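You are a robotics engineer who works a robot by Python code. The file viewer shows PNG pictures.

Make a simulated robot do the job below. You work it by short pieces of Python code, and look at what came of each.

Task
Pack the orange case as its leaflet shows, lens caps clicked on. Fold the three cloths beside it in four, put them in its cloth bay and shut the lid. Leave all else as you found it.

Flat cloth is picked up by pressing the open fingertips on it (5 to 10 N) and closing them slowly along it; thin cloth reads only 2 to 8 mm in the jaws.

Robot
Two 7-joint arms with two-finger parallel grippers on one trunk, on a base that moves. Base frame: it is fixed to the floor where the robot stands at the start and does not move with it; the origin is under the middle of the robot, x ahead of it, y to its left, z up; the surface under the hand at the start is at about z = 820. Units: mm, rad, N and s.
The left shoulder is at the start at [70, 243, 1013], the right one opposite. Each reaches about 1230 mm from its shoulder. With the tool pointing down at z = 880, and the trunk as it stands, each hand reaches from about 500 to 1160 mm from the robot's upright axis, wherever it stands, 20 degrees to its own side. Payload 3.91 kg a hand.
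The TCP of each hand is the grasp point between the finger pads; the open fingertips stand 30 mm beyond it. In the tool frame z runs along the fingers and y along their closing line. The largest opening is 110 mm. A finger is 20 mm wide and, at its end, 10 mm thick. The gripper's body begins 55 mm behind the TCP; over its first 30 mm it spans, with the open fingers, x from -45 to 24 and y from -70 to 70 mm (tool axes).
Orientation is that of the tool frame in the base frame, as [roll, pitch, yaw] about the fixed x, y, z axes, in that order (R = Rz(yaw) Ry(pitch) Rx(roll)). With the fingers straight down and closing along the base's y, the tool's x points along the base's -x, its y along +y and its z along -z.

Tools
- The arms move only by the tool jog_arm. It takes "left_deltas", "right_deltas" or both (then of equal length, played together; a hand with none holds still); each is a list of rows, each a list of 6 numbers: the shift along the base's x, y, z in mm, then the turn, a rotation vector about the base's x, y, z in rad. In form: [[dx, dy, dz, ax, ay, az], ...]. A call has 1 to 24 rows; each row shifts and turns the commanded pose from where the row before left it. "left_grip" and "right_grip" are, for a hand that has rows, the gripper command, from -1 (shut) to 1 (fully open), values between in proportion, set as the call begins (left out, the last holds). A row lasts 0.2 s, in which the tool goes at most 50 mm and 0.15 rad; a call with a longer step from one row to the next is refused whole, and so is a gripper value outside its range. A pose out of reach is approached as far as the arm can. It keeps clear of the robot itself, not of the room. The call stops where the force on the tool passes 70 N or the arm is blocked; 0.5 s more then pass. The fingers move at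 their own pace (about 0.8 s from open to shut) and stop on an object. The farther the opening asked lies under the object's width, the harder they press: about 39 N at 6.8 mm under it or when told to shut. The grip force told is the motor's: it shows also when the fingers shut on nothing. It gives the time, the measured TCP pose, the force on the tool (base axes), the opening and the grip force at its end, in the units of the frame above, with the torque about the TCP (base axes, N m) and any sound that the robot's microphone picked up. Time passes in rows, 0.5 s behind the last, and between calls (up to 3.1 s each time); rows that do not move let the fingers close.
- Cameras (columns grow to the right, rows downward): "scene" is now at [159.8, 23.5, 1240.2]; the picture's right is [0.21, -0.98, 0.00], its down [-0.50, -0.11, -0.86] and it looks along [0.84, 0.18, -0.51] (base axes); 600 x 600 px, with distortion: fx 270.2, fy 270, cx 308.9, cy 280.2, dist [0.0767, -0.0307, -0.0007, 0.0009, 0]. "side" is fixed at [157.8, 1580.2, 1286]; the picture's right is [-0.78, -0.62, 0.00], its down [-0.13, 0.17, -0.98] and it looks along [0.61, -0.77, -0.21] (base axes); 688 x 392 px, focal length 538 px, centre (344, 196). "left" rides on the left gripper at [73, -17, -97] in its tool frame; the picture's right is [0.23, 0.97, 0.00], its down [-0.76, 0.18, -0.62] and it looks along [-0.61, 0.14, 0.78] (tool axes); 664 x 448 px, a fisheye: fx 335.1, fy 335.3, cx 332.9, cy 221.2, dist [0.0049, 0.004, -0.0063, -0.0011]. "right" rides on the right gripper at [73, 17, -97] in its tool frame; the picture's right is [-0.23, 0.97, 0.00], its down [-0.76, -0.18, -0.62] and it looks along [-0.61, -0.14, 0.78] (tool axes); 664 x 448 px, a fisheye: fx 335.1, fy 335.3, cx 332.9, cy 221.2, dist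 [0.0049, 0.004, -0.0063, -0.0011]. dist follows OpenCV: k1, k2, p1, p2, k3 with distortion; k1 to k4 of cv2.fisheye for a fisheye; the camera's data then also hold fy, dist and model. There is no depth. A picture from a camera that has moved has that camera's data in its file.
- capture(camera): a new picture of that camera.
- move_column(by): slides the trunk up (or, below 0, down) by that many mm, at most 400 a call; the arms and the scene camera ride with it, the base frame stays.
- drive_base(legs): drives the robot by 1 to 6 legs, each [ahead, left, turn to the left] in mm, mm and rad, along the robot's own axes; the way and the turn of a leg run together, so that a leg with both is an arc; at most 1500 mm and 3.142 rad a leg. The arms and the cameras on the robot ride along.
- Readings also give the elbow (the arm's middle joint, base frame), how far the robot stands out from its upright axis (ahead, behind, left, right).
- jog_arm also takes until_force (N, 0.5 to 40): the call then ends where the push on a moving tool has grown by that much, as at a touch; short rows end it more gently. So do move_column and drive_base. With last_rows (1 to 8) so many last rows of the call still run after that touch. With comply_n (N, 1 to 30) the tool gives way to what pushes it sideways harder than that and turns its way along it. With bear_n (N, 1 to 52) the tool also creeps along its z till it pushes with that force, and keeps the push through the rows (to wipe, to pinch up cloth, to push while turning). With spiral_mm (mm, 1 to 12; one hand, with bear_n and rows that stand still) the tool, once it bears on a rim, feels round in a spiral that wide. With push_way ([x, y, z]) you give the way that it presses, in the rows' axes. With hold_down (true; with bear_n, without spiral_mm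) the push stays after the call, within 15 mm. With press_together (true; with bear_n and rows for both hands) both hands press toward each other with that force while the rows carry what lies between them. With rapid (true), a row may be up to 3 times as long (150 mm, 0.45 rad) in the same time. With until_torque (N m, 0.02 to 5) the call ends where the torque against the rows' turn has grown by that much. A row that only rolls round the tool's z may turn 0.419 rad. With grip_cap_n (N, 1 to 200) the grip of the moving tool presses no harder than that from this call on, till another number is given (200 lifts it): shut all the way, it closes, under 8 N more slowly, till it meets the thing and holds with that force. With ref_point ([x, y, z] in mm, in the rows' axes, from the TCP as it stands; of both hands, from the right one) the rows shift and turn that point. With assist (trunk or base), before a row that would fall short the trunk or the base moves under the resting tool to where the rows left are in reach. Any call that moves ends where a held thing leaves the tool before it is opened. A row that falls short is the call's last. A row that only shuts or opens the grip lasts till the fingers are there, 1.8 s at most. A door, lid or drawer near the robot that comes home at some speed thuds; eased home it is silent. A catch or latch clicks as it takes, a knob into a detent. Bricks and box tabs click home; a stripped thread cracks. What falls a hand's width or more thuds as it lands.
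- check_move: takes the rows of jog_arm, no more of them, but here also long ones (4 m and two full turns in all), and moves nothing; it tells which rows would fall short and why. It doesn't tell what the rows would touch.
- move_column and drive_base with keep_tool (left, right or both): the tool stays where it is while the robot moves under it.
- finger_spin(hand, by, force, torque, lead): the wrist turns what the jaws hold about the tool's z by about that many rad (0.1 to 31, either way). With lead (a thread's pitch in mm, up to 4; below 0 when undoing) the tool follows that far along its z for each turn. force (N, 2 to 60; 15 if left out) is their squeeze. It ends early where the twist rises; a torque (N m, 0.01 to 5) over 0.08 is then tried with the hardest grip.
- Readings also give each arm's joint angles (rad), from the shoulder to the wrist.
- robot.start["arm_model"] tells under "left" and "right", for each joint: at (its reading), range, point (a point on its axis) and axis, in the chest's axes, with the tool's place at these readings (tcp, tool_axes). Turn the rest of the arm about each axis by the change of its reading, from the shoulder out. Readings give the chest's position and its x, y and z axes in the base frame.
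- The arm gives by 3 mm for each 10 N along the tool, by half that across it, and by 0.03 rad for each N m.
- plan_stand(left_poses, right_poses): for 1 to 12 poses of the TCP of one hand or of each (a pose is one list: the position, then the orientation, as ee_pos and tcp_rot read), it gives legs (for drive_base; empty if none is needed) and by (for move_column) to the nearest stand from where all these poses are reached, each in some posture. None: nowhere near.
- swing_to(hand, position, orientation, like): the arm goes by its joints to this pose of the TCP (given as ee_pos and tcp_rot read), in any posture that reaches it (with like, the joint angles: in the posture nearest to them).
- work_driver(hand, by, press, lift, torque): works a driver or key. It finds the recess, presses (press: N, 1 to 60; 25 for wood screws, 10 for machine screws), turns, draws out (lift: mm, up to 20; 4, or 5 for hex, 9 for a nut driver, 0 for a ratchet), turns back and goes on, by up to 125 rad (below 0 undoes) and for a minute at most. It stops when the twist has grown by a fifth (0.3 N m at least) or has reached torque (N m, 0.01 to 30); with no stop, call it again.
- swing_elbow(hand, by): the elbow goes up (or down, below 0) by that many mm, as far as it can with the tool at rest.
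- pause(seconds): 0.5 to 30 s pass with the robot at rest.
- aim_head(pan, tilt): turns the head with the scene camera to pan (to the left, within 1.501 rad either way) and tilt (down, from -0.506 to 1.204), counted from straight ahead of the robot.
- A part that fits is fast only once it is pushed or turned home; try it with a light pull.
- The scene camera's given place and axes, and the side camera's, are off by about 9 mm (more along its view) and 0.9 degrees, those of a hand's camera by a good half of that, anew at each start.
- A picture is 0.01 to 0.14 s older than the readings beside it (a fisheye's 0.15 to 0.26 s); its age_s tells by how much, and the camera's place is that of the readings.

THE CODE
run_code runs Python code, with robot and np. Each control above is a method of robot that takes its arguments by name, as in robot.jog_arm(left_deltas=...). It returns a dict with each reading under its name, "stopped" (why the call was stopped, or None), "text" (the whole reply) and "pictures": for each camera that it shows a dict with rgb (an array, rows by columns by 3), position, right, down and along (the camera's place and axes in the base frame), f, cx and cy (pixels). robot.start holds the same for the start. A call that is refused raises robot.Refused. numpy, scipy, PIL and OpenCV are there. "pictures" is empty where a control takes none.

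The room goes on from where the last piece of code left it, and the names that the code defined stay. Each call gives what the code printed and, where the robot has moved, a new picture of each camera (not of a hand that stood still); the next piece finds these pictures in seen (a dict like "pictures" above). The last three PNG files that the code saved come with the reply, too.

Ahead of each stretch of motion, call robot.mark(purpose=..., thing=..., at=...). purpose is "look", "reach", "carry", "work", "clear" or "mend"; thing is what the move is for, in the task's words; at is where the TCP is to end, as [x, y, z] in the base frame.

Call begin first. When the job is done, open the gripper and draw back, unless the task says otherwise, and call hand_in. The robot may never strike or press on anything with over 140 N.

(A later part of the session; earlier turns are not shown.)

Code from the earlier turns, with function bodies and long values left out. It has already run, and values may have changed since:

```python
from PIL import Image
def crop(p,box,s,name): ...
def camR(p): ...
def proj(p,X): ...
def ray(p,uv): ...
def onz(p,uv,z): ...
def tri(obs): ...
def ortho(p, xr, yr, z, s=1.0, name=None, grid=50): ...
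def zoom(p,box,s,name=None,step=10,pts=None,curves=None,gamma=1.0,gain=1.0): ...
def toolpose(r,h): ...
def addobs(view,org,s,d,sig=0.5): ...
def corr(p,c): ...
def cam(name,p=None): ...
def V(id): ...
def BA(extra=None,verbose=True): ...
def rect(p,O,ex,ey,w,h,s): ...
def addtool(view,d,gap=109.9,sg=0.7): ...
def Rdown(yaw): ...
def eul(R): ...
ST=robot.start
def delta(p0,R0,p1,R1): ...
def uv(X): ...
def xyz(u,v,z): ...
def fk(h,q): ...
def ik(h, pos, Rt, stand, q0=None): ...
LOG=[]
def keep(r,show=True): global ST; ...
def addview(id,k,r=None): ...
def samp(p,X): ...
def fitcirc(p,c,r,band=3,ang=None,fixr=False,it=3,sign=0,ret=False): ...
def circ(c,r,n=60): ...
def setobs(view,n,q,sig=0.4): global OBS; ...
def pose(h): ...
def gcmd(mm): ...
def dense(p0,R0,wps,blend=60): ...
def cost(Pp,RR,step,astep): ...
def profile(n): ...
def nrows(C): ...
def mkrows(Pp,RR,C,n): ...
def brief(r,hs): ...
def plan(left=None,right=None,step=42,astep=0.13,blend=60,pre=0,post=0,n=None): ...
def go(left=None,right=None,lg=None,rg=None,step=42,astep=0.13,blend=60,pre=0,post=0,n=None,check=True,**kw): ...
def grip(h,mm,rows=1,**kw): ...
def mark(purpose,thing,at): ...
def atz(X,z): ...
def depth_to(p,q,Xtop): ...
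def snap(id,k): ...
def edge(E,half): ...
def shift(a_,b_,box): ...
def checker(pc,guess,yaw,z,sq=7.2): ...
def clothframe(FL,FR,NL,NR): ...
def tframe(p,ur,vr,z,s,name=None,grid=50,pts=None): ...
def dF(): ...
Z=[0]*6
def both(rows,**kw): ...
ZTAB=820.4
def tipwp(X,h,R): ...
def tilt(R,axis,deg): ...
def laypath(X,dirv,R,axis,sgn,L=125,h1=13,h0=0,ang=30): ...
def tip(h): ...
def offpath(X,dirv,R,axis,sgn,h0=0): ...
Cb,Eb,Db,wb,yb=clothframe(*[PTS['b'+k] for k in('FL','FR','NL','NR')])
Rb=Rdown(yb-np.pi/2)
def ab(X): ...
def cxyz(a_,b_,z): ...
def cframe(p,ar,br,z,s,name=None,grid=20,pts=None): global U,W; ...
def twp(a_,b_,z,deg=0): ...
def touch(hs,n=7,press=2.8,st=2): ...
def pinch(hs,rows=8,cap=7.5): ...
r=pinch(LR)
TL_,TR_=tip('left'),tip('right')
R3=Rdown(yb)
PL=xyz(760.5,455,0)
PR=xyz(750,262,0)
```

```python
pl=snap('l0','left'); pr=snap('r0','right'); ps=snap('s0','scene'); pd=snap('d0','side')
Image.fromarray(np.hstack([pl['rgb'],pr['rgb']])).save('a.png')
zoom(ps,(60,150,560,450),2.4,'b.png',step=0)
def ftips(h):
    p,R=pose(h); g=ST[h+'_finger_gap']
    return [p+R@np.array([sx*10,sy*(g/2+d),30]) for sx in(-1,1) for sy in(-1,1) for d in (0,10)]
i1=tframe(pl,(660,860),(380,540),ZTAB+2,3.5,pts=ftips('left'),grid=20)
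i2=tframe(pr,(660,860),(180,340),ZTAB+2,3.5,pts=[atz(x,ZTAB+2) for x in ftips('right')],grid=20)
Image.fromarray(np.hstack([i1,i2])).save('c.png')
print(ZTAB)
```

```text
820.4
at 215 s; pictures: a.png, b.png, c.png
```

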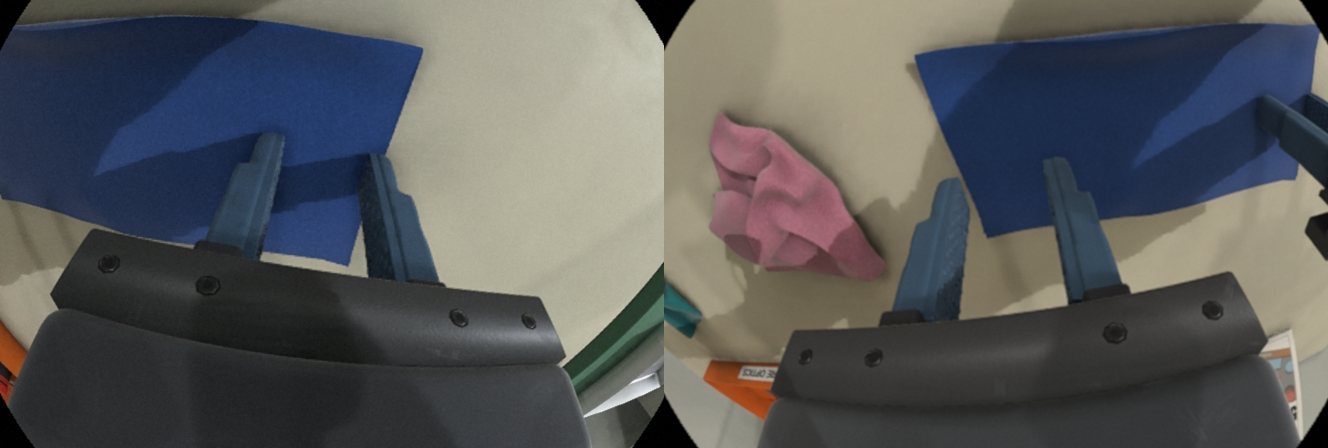

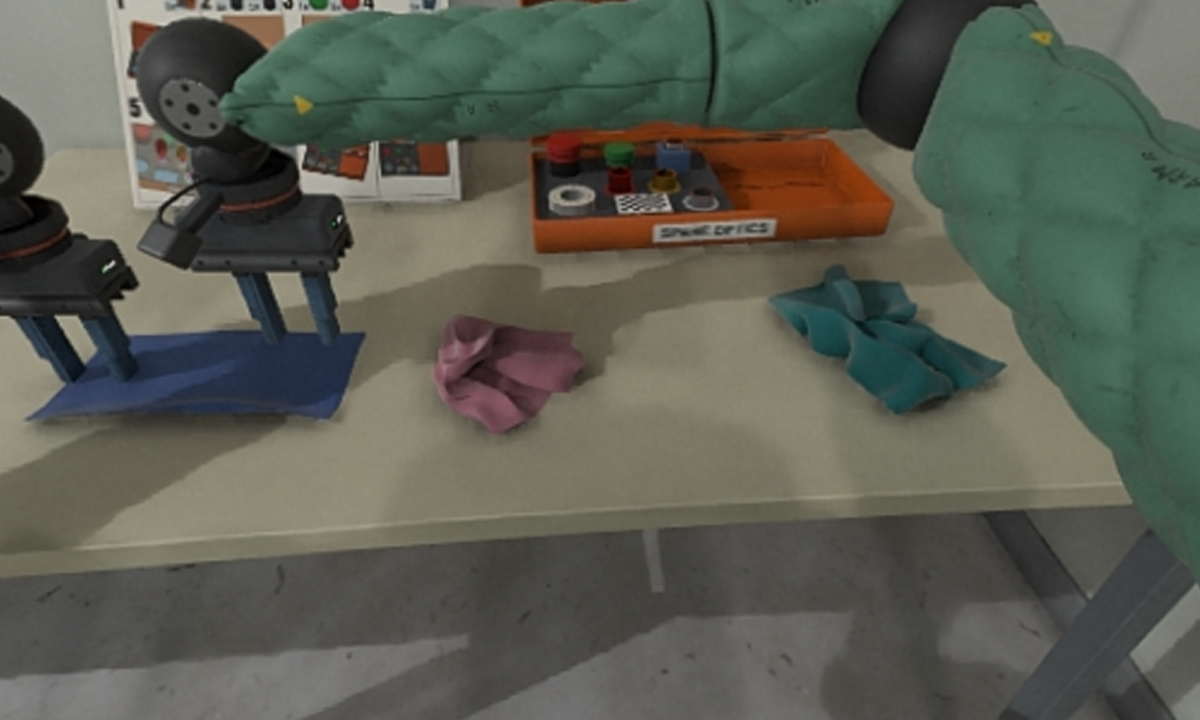

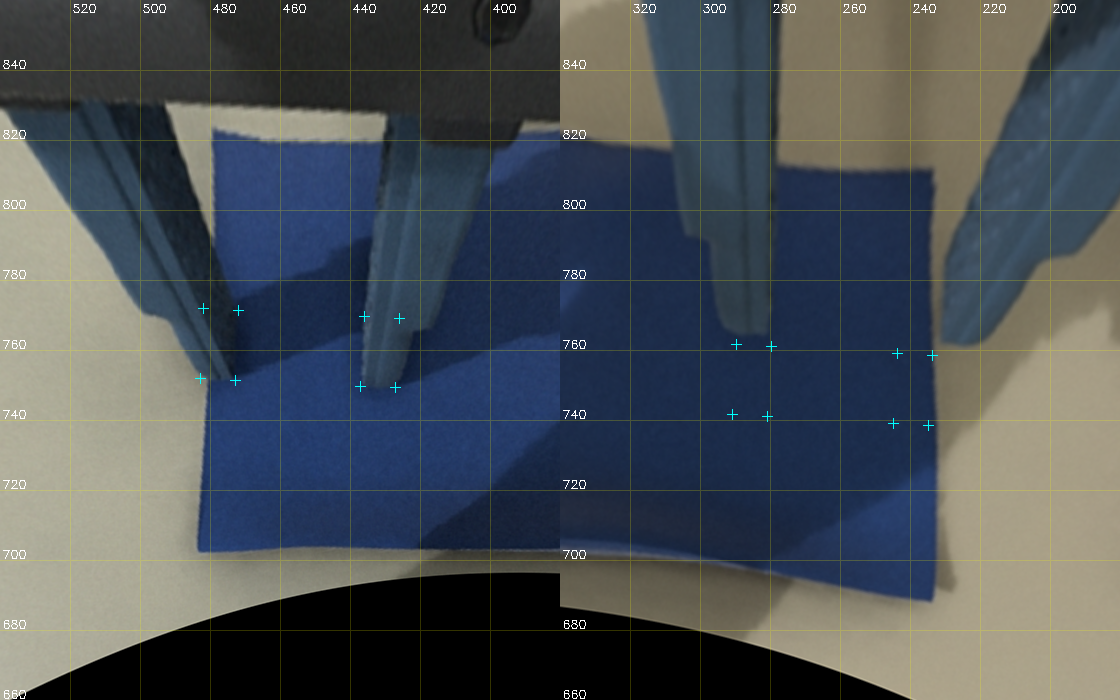

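```python
mark('work','blue cloth',atz(pose('left')[0],851))
r=keep(robot.jog_arm(left_deltas=[[0,0,-2.2,0,0,0],Z]),False); brief(r,['left'])
Fz=r['left_ft_force'][2]
print(Fz)
if 4.5<abs(Fz)<11:
    r=pinch(['left'])
pl=snap('l0','left'); pr=snap('r0','right')
Image.fromarray(np.hstack([pl['rgb'],pr['rgb']])).save('a.png')
tframe(pr,(640,860),(180,520),ZTAB+2,3.0,'c.png',grid=20)
```

```text
left uv [760.7 454.5 851.9] xyz [559.4 687.3 851.9] rot [ 0.09  0.11 17.22] gap 36.0 gF 0.3 F [0.4, 0.4, 5.0] T [0.06, 0.03, 0.0] elbow [ 375.  775. 1006.] q [1.492, 1.307, -1.407, 2.087, 1.587, -1.656, 0.735]
t 215.7 stopped: None | ["left joints allow a turn about the tool's z of: [3.665, -2.269]"]
5.0
left uv [761.2 454.4 851.9] xyz [559.9 687.4 851.9] rot [ 0.02  0.29 17.28] gap 11.9 gF 5.9 F [0.1, -0.3, 7.2] T [0.0, 0.03, -0.01] elbow [ 375.  775. 1006.] q [1.491, 1.306, -1.405, 2.084, 1.59, -1.658, 0.735]
t 219.5 stopped: None | ["left joints allow a turn about the tool's z of: [3.665, -2.269]"]
at 220 s; pictures: scene, left, side, a.png, c.png
```

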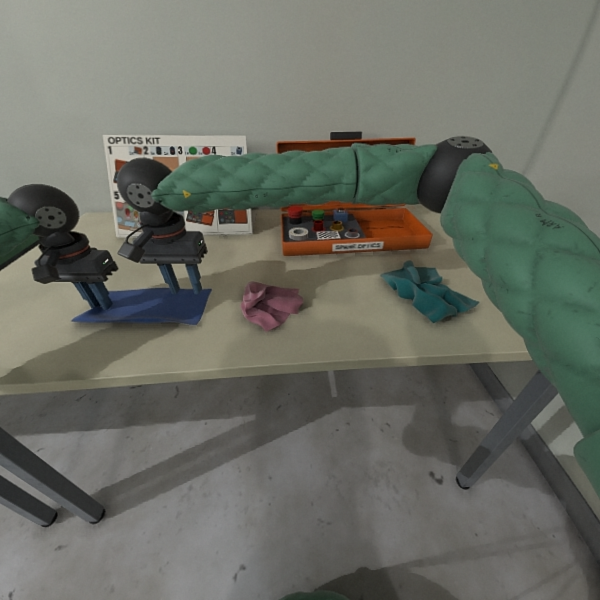

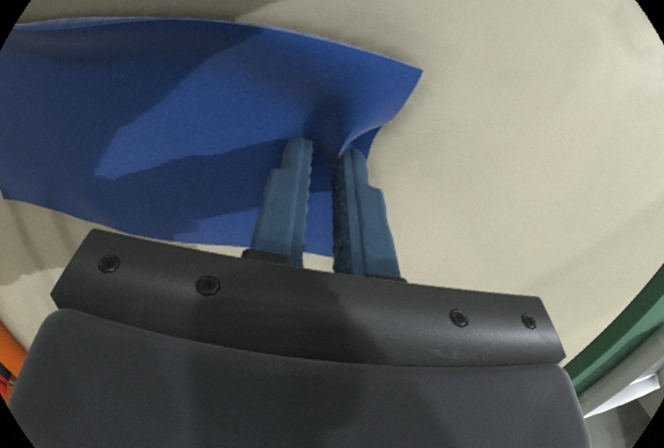

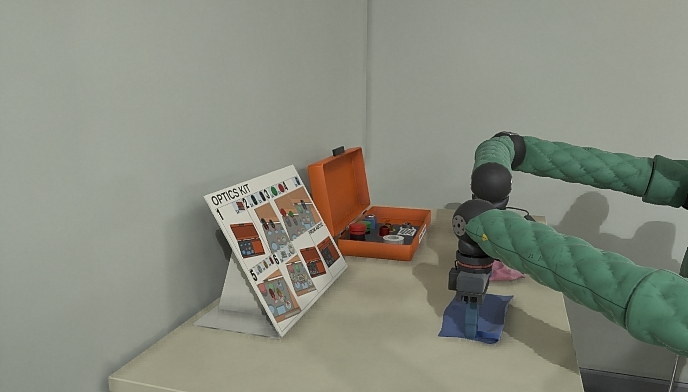

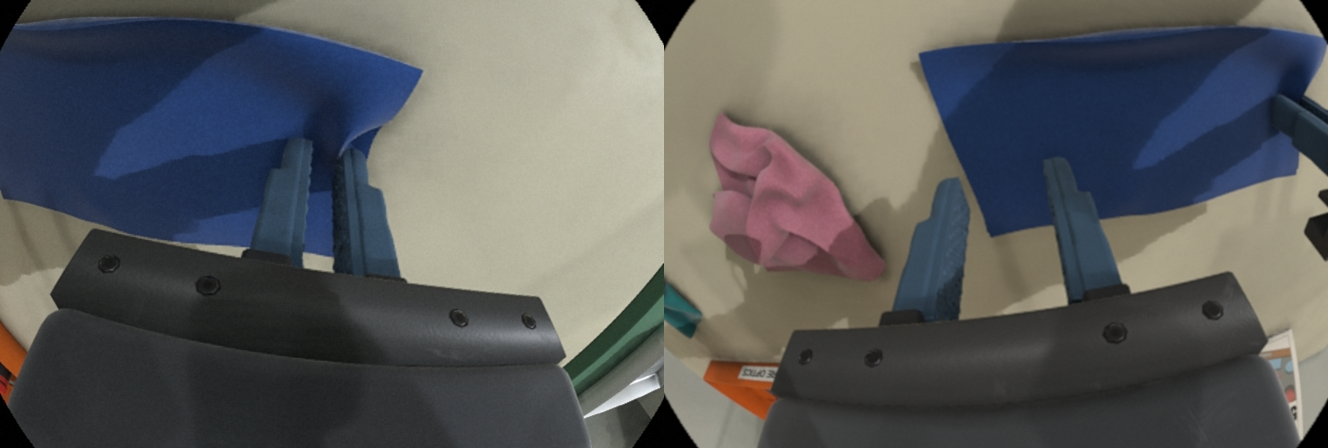

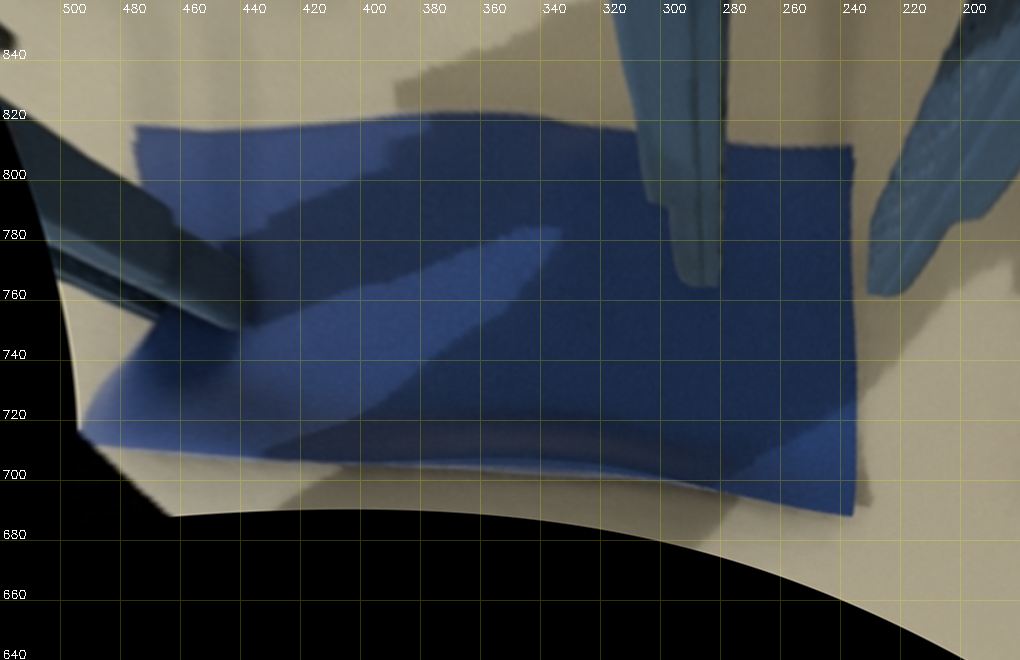

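```python
r=robot.capture(camera='left'); print(r['text'])
pl=snap('l0','left')
zoom(pl,(250,50,450,270),4,'a.png',step=0,gamma=0.7)
zoom(pr,(540,10,664,200),4,'b.png',step=0,gamma=0.7)
pd=snap('d0','side')
zoom(pd,(420,270,540,360),8,'c.png',step=0,gamma=0.7)
for L in LOG[-60:]:
    if L.get('left_finger_gap',99)<15 or L.get('right_finger_gap',99)<15: print(L['clock'],L['left_finger_gap'],L['left_gripper_force'],L['left_ft_force'],L['right_finger_gap'],L['right_gripper_force'],L['right_ft_force'])
```

```text
taken
145.1 2.1 8.1 [0.6, -0.5, 5.5] 2.1 8.8 [0.2, 0.1, 6.1]
148.0 2.1 8.4 [0.0, -0.3, -0.2] 2.1 8.4 [-0.5, 0.3, 0.0]
152.0 2.1 8.6 [-0.9, 0.1, -0.7] 2.1 8.7 [0.0, 0.0, 0.4]
165.0 42.0 0.1 [-0.3, 0.0, 0.2] 7.0 5.4 [-0.1, 0.3, 8.6]
165.9 42.0 0.1 [-0.3, -0.1, 0.2] 1.8 38.8 [-0.2, 0.1, 8.7]
169.3 42.0 0.0 [-0.2, -0.3, 0.0] 2.1 19.7 [-0.1, 0.2, -0.2]
174.5 42.0 0.0 [-0.3, -0.3, 0.3] 2.1 19.7 [-0.3, -0.1, -0.2]
178.6 42.0 0.2 [-0.2, 0.0, 0.2] 2.1 20.0 [0.1, -0.1, 0.0]
183.3 42.0 0.1 [-0.1, -0.4, 0.4] 2.1 20.1 [0.1, 0.1, -0.1]
186.8 42.0 0.1 [-0.2, -0.3, 0.3] 2.1 19.9 [0.0, -0.1, 0.0]
200.5 2.1 8.3 [0.3, 0.4, 6.6] 2.1 21.6 [-0.1, -0.5, 6.0]
203.4 2.1 8.8 [-0.2, -0.1, -0.2] 2.1 21.7 [-0.4, 0.2, -0.3]
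207.0 2.1 8.7 [-0.8, 0.4, -0.9] 2.1 21.5 [-0.2, 0.4, 0.0]
219.5 11.9 5.9 [0.1, -0.3, 7.2] 36.0 0.0 [0.0, -0.2, -0.2]
at 220 s; pictures: a.png, b.png, c.png
```

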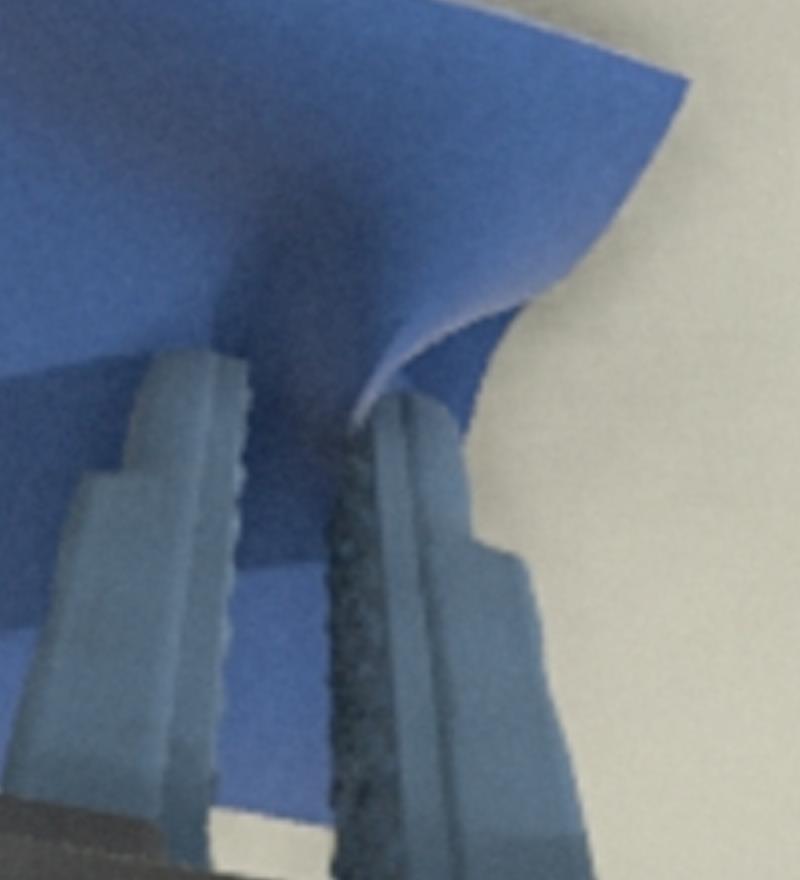

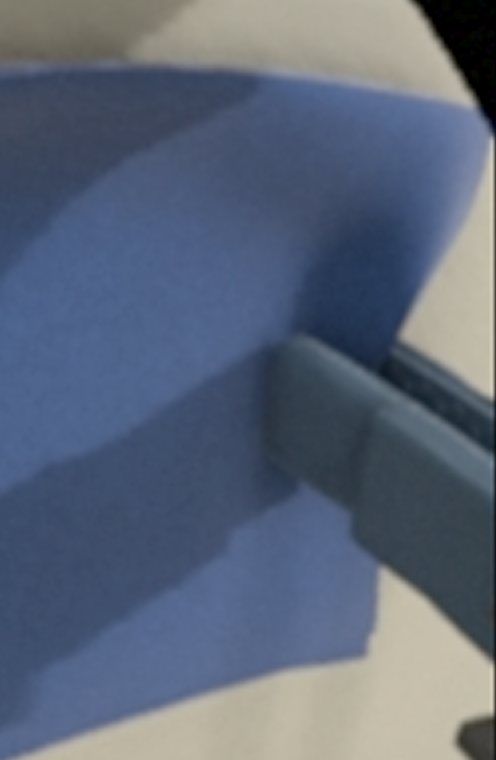

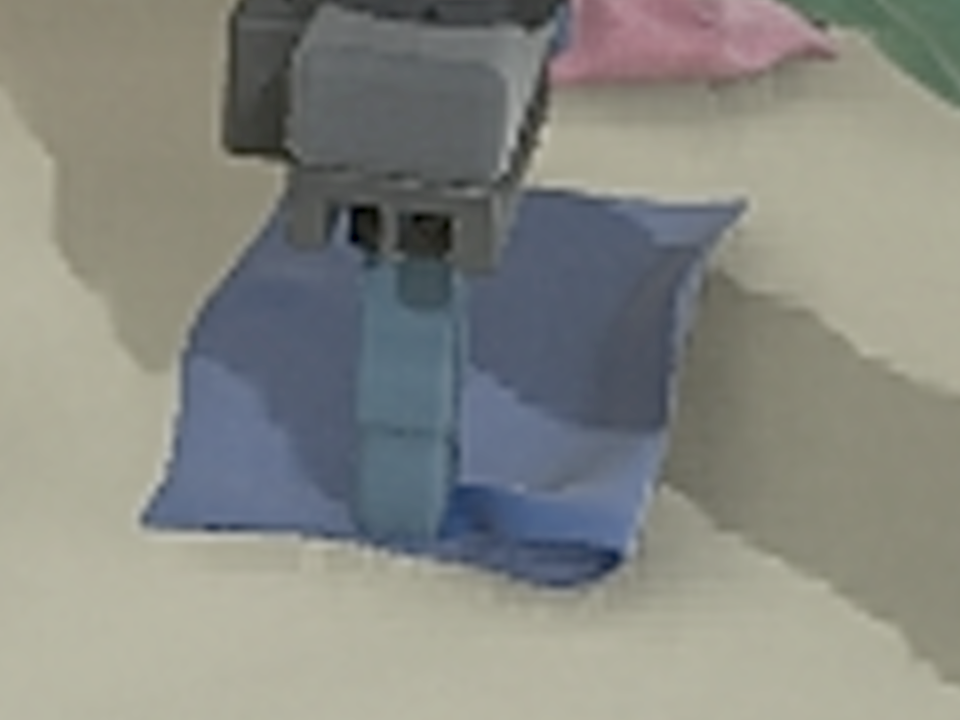

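```python
r=pinch(['left'],rows=3,cap=20)
pl=snap('l0','left'); pr=snap('r0','right')
zoom(pl,(250,50,450,270),4,'a.png',step=0,gamma=0.7)
tframe(pr,(640,860),(180,520),ZTAB+2,3.0,'c.png',grid=20)
pd=snap('d0','side')
zoom(pd,(420,270,540,360),8,'b.png',step=0,gamma=0.7)
```

```text
left uv [760.7 454.5 851.9] xyz [559.4 687.3 851.9] rot [-0.02  0.11 17.28] gap 9.8 gF 17.2 F [1.4, 0.6, 6.9] T [0.05, -0.02, 0.0] elbow [ 374.  775. 1006.] q [1.489, 1.307, -1.405, 2.087, 1.588, -1.656, 0.735]
t 220.2 stopped: None | ["left joints allow a turn about the tool's z of: [3.665, -2.269]"]
at 220 s; pictures: scene, side, a.png, c.png, b.png
```

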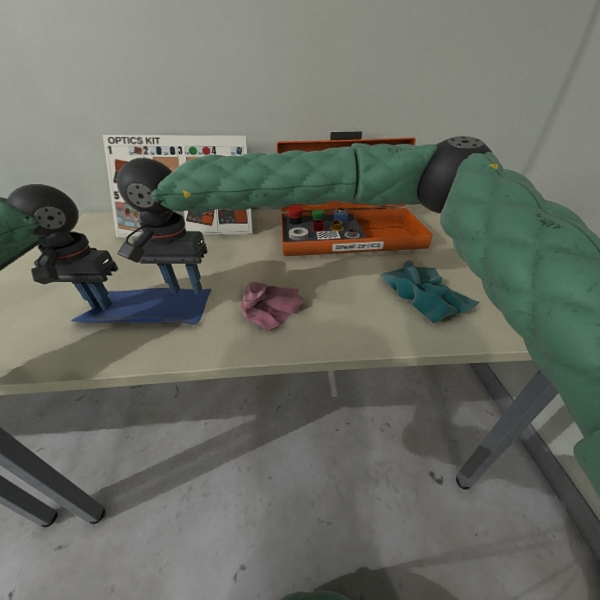

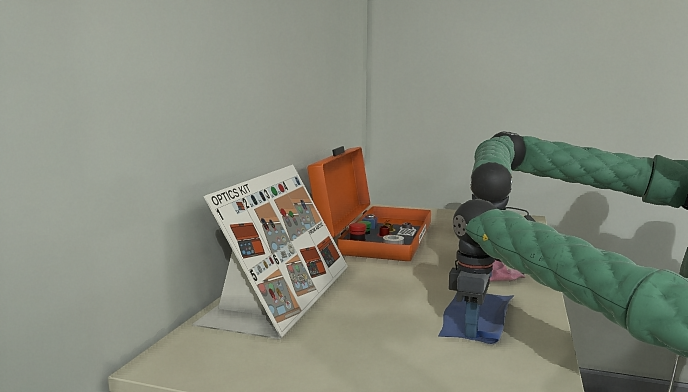

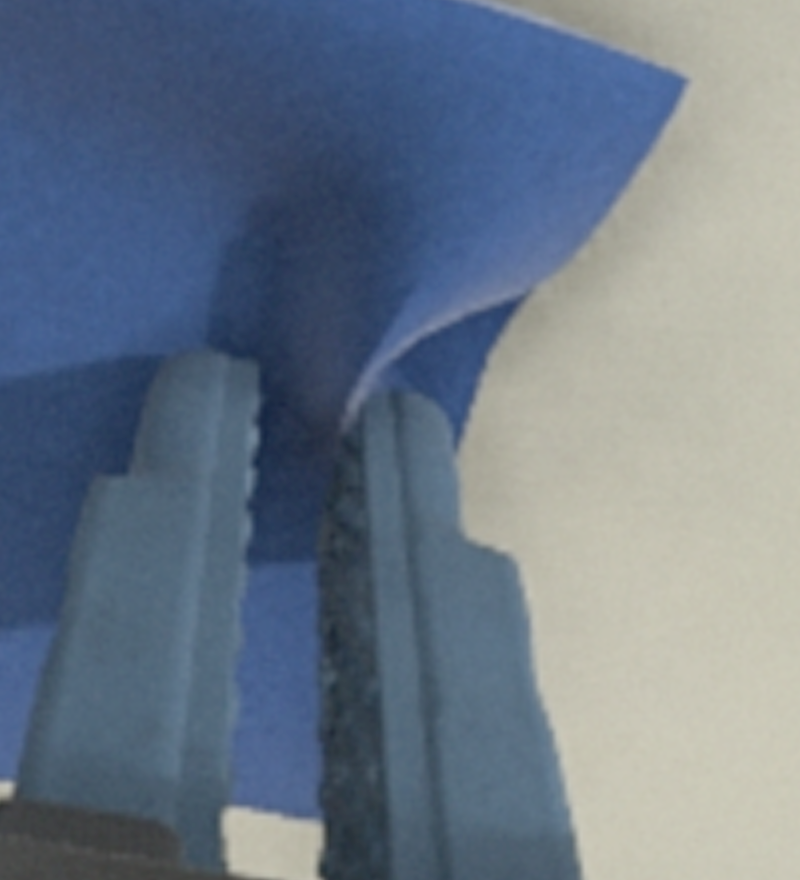

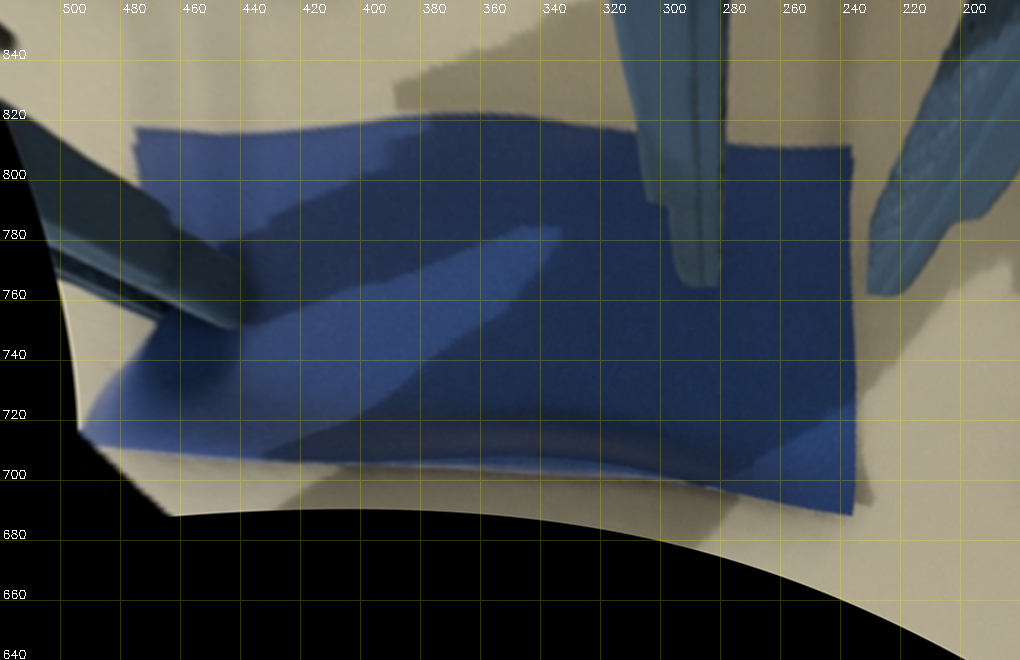

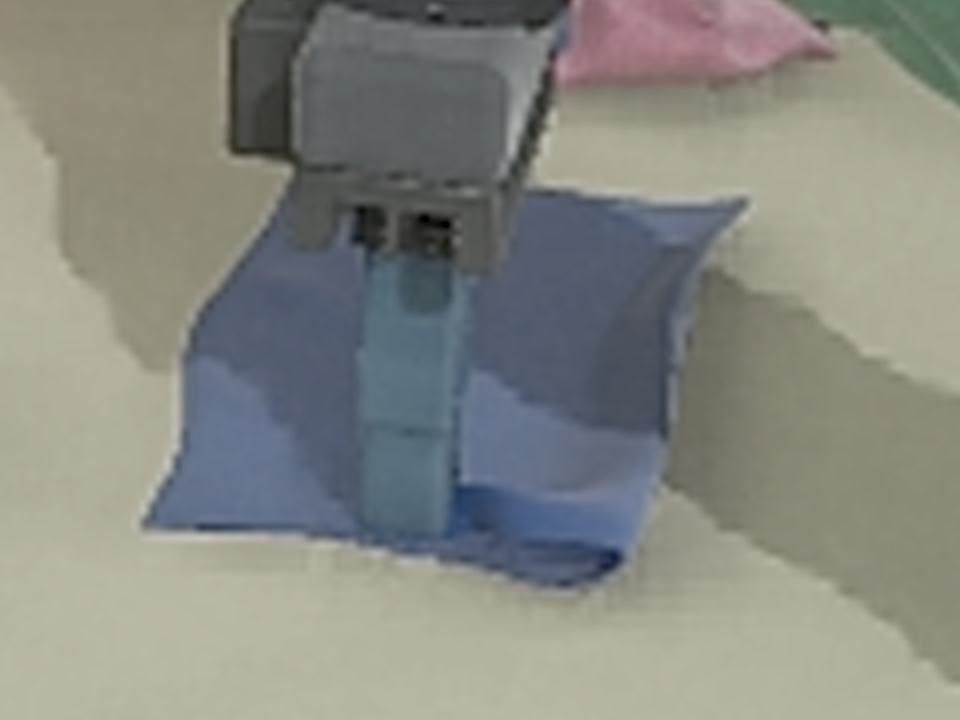

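```python
r=pinch(['left'],rows=3,cap=200)
pl=snap('l0','left'); pr=snap('r0','right')
zoom(pl,(250,50,450,270),4,'a.png',step=0,gamma=0.7)
tframe(pr,(640,860),(180,520),ZTAB+2,3.0,'c.png',grid=20)
pd=snap('d0','side')
zoom(pd,(420,270,540,360),8,'b.png',step=0,gamma=0.7)
```

```text
left uv [760.7 454.5 851.9] xyz [559.4 687.3 851.9] rot [-0.02  0.   17.28] gap 1.8 gF 39.6 F [-0.1, -0.2, 7.1] T [0.05, 0.0, 0.0] elbow [ 374.  775. 1006.] q [1.489, 1.307, -1.405, 2.087, 1.588, -1.655, 0.735]
t 220.9 stopped: None | ["left joints allow a turn about the tool's z of: [3.665, -2.269]"]
at 221 s; pictures: scene, left, side, a.png, c.png, b.png
```

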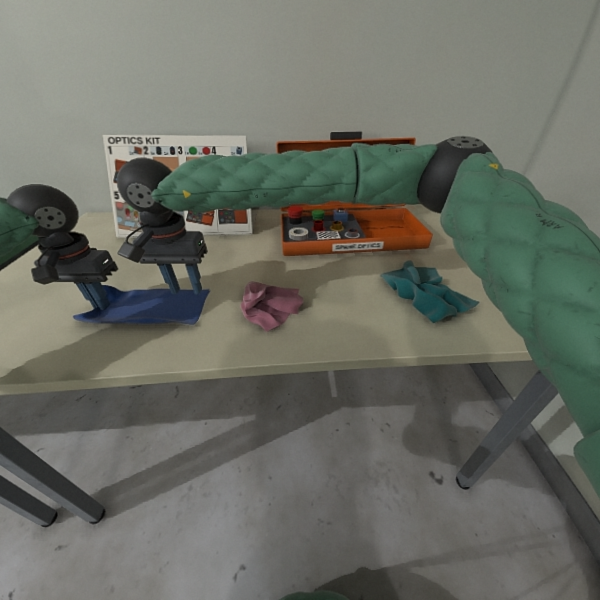

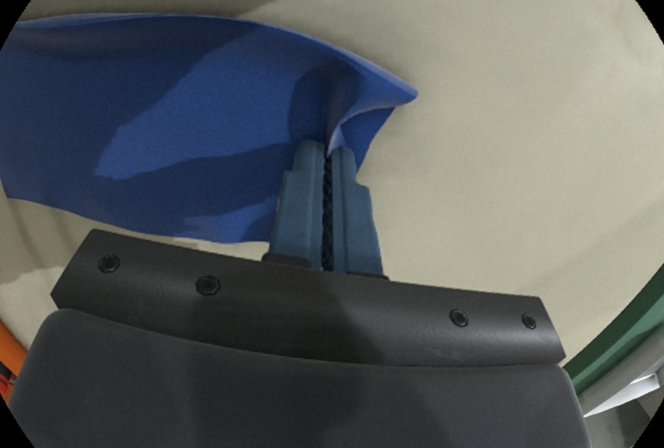

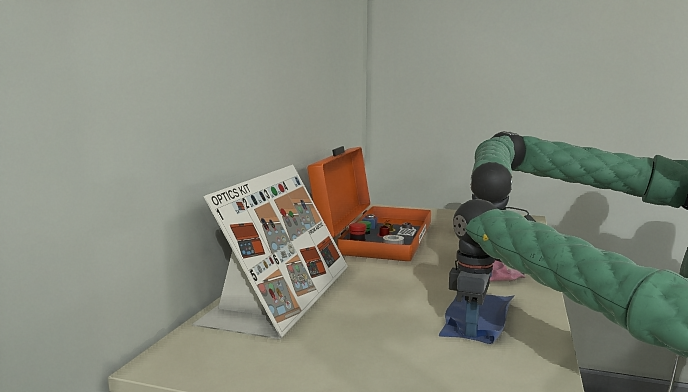

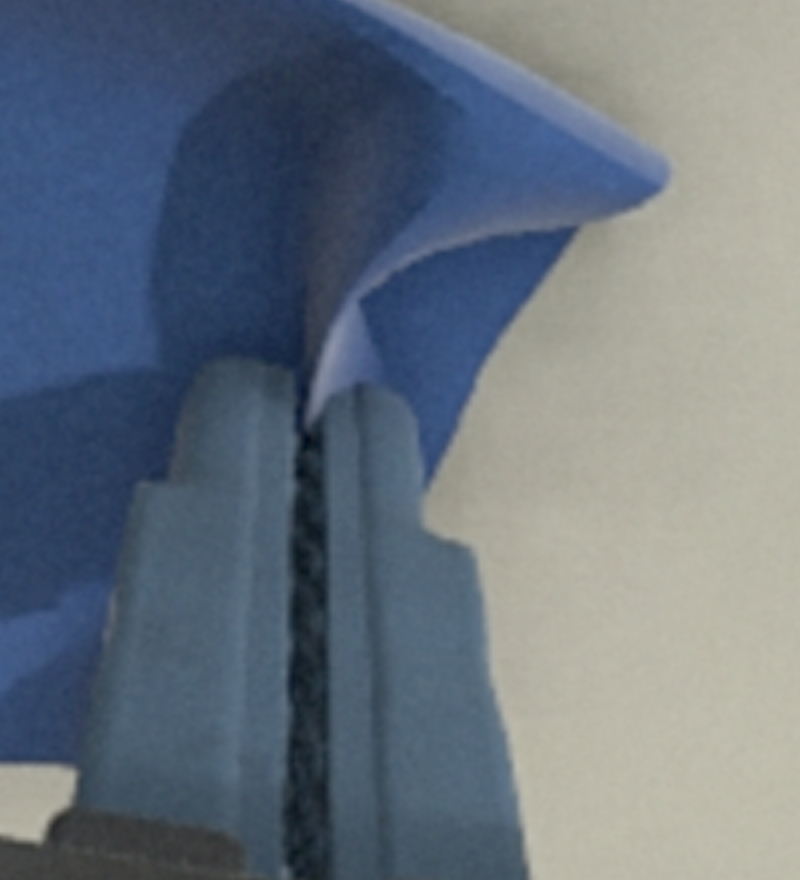

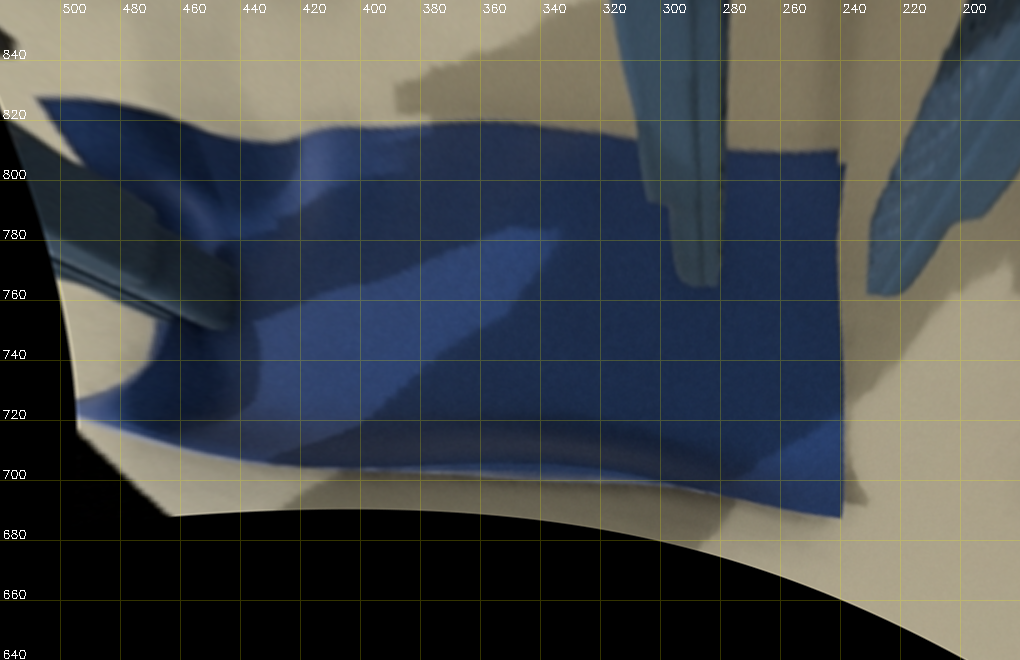

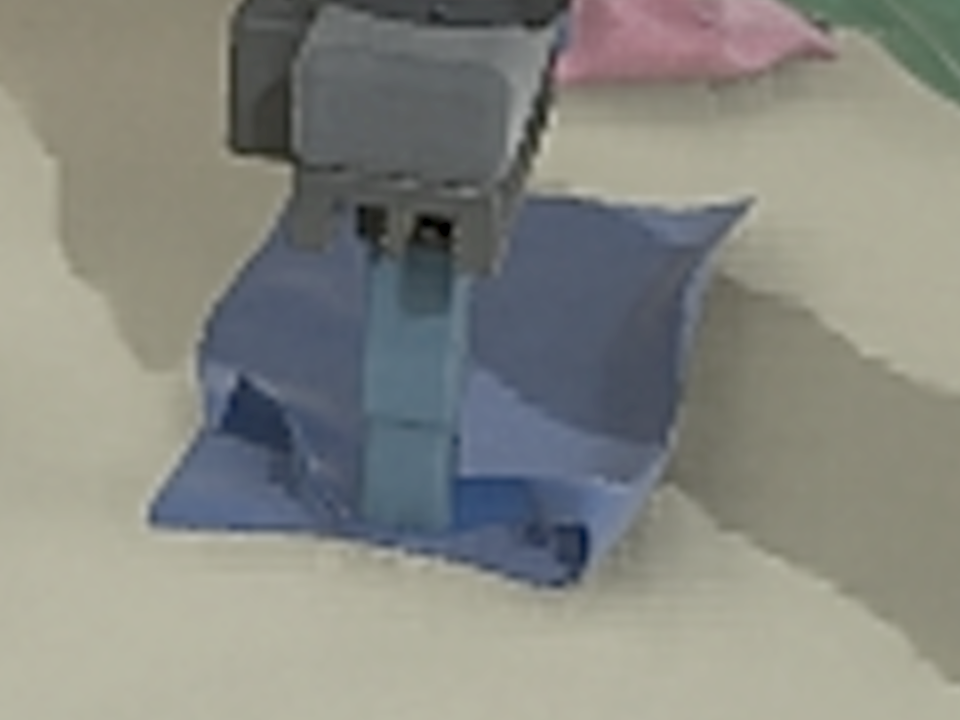

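```python
pL,RL=pose('left')
PR=xyz(750,272,862)
mark('reach','blue cloth',PR)
r=go(left=[(pL+np.array([0,0,14.])-4*Db,R3),(pL+np.array([0,0,36.])-16*Db,R3)],right=[(PR,R3)],step=12,blend=8,post=2)
pl=snap('l0','left'); pr=snap('r0','right')
zoom(pl,(250,50,450,270),4,'a.png',step=0,gamma=0.7)
tframe(pr,(660,860),(180,520),ZTAB+2,3.0,'c.png',grid=20,pts=[atz(x,ZTAB+2) for x in ftips('right')])
pd=snap('d0','side')
zoom(pd,(420,270,540,360),8,'b.png',step=0,gamma=0.7)
print(Db,uv(Db))
```

```text
left uv [759.2 439.1 885.5] xyz [563.2 672.3 885.5] rot [-0.09  0.23 16.71] gap 1.8 gF 38.7 F [0.1, 0.1, 0.3] T [-0.02, 0.02, -0.01] elbow [ 386.  771. 1012.] q [1.52, 1.283, -1.368, 2.096, 1.63, -1.71, 0.763]
right uv [749.9 272.4 861.9] xyz [611.5 512.5 861.9] rot [-0.09  0.17 16.82] gap 36.0 gF 0.1 F [0.2, -0.3, -0.3] T [0.08, 0.03, -0.03] elbow [ 731. -232. 1083.] q [1.702, 0.082, -1.62, 1.717, -1.452, 1.511, -1.461]
t 222.4 stopped: None | ["left joints allow a turn about the tool's z of: [3.665, -2.094]", "right joints allow a turn about the tool's z of: [4.538, -1.396]"]
[-0.29  0.96  0.  ] [0.05 1.   0.  ]
at 222 s; pictures: scene, right, left, side, a.png, c.png, b.png
```

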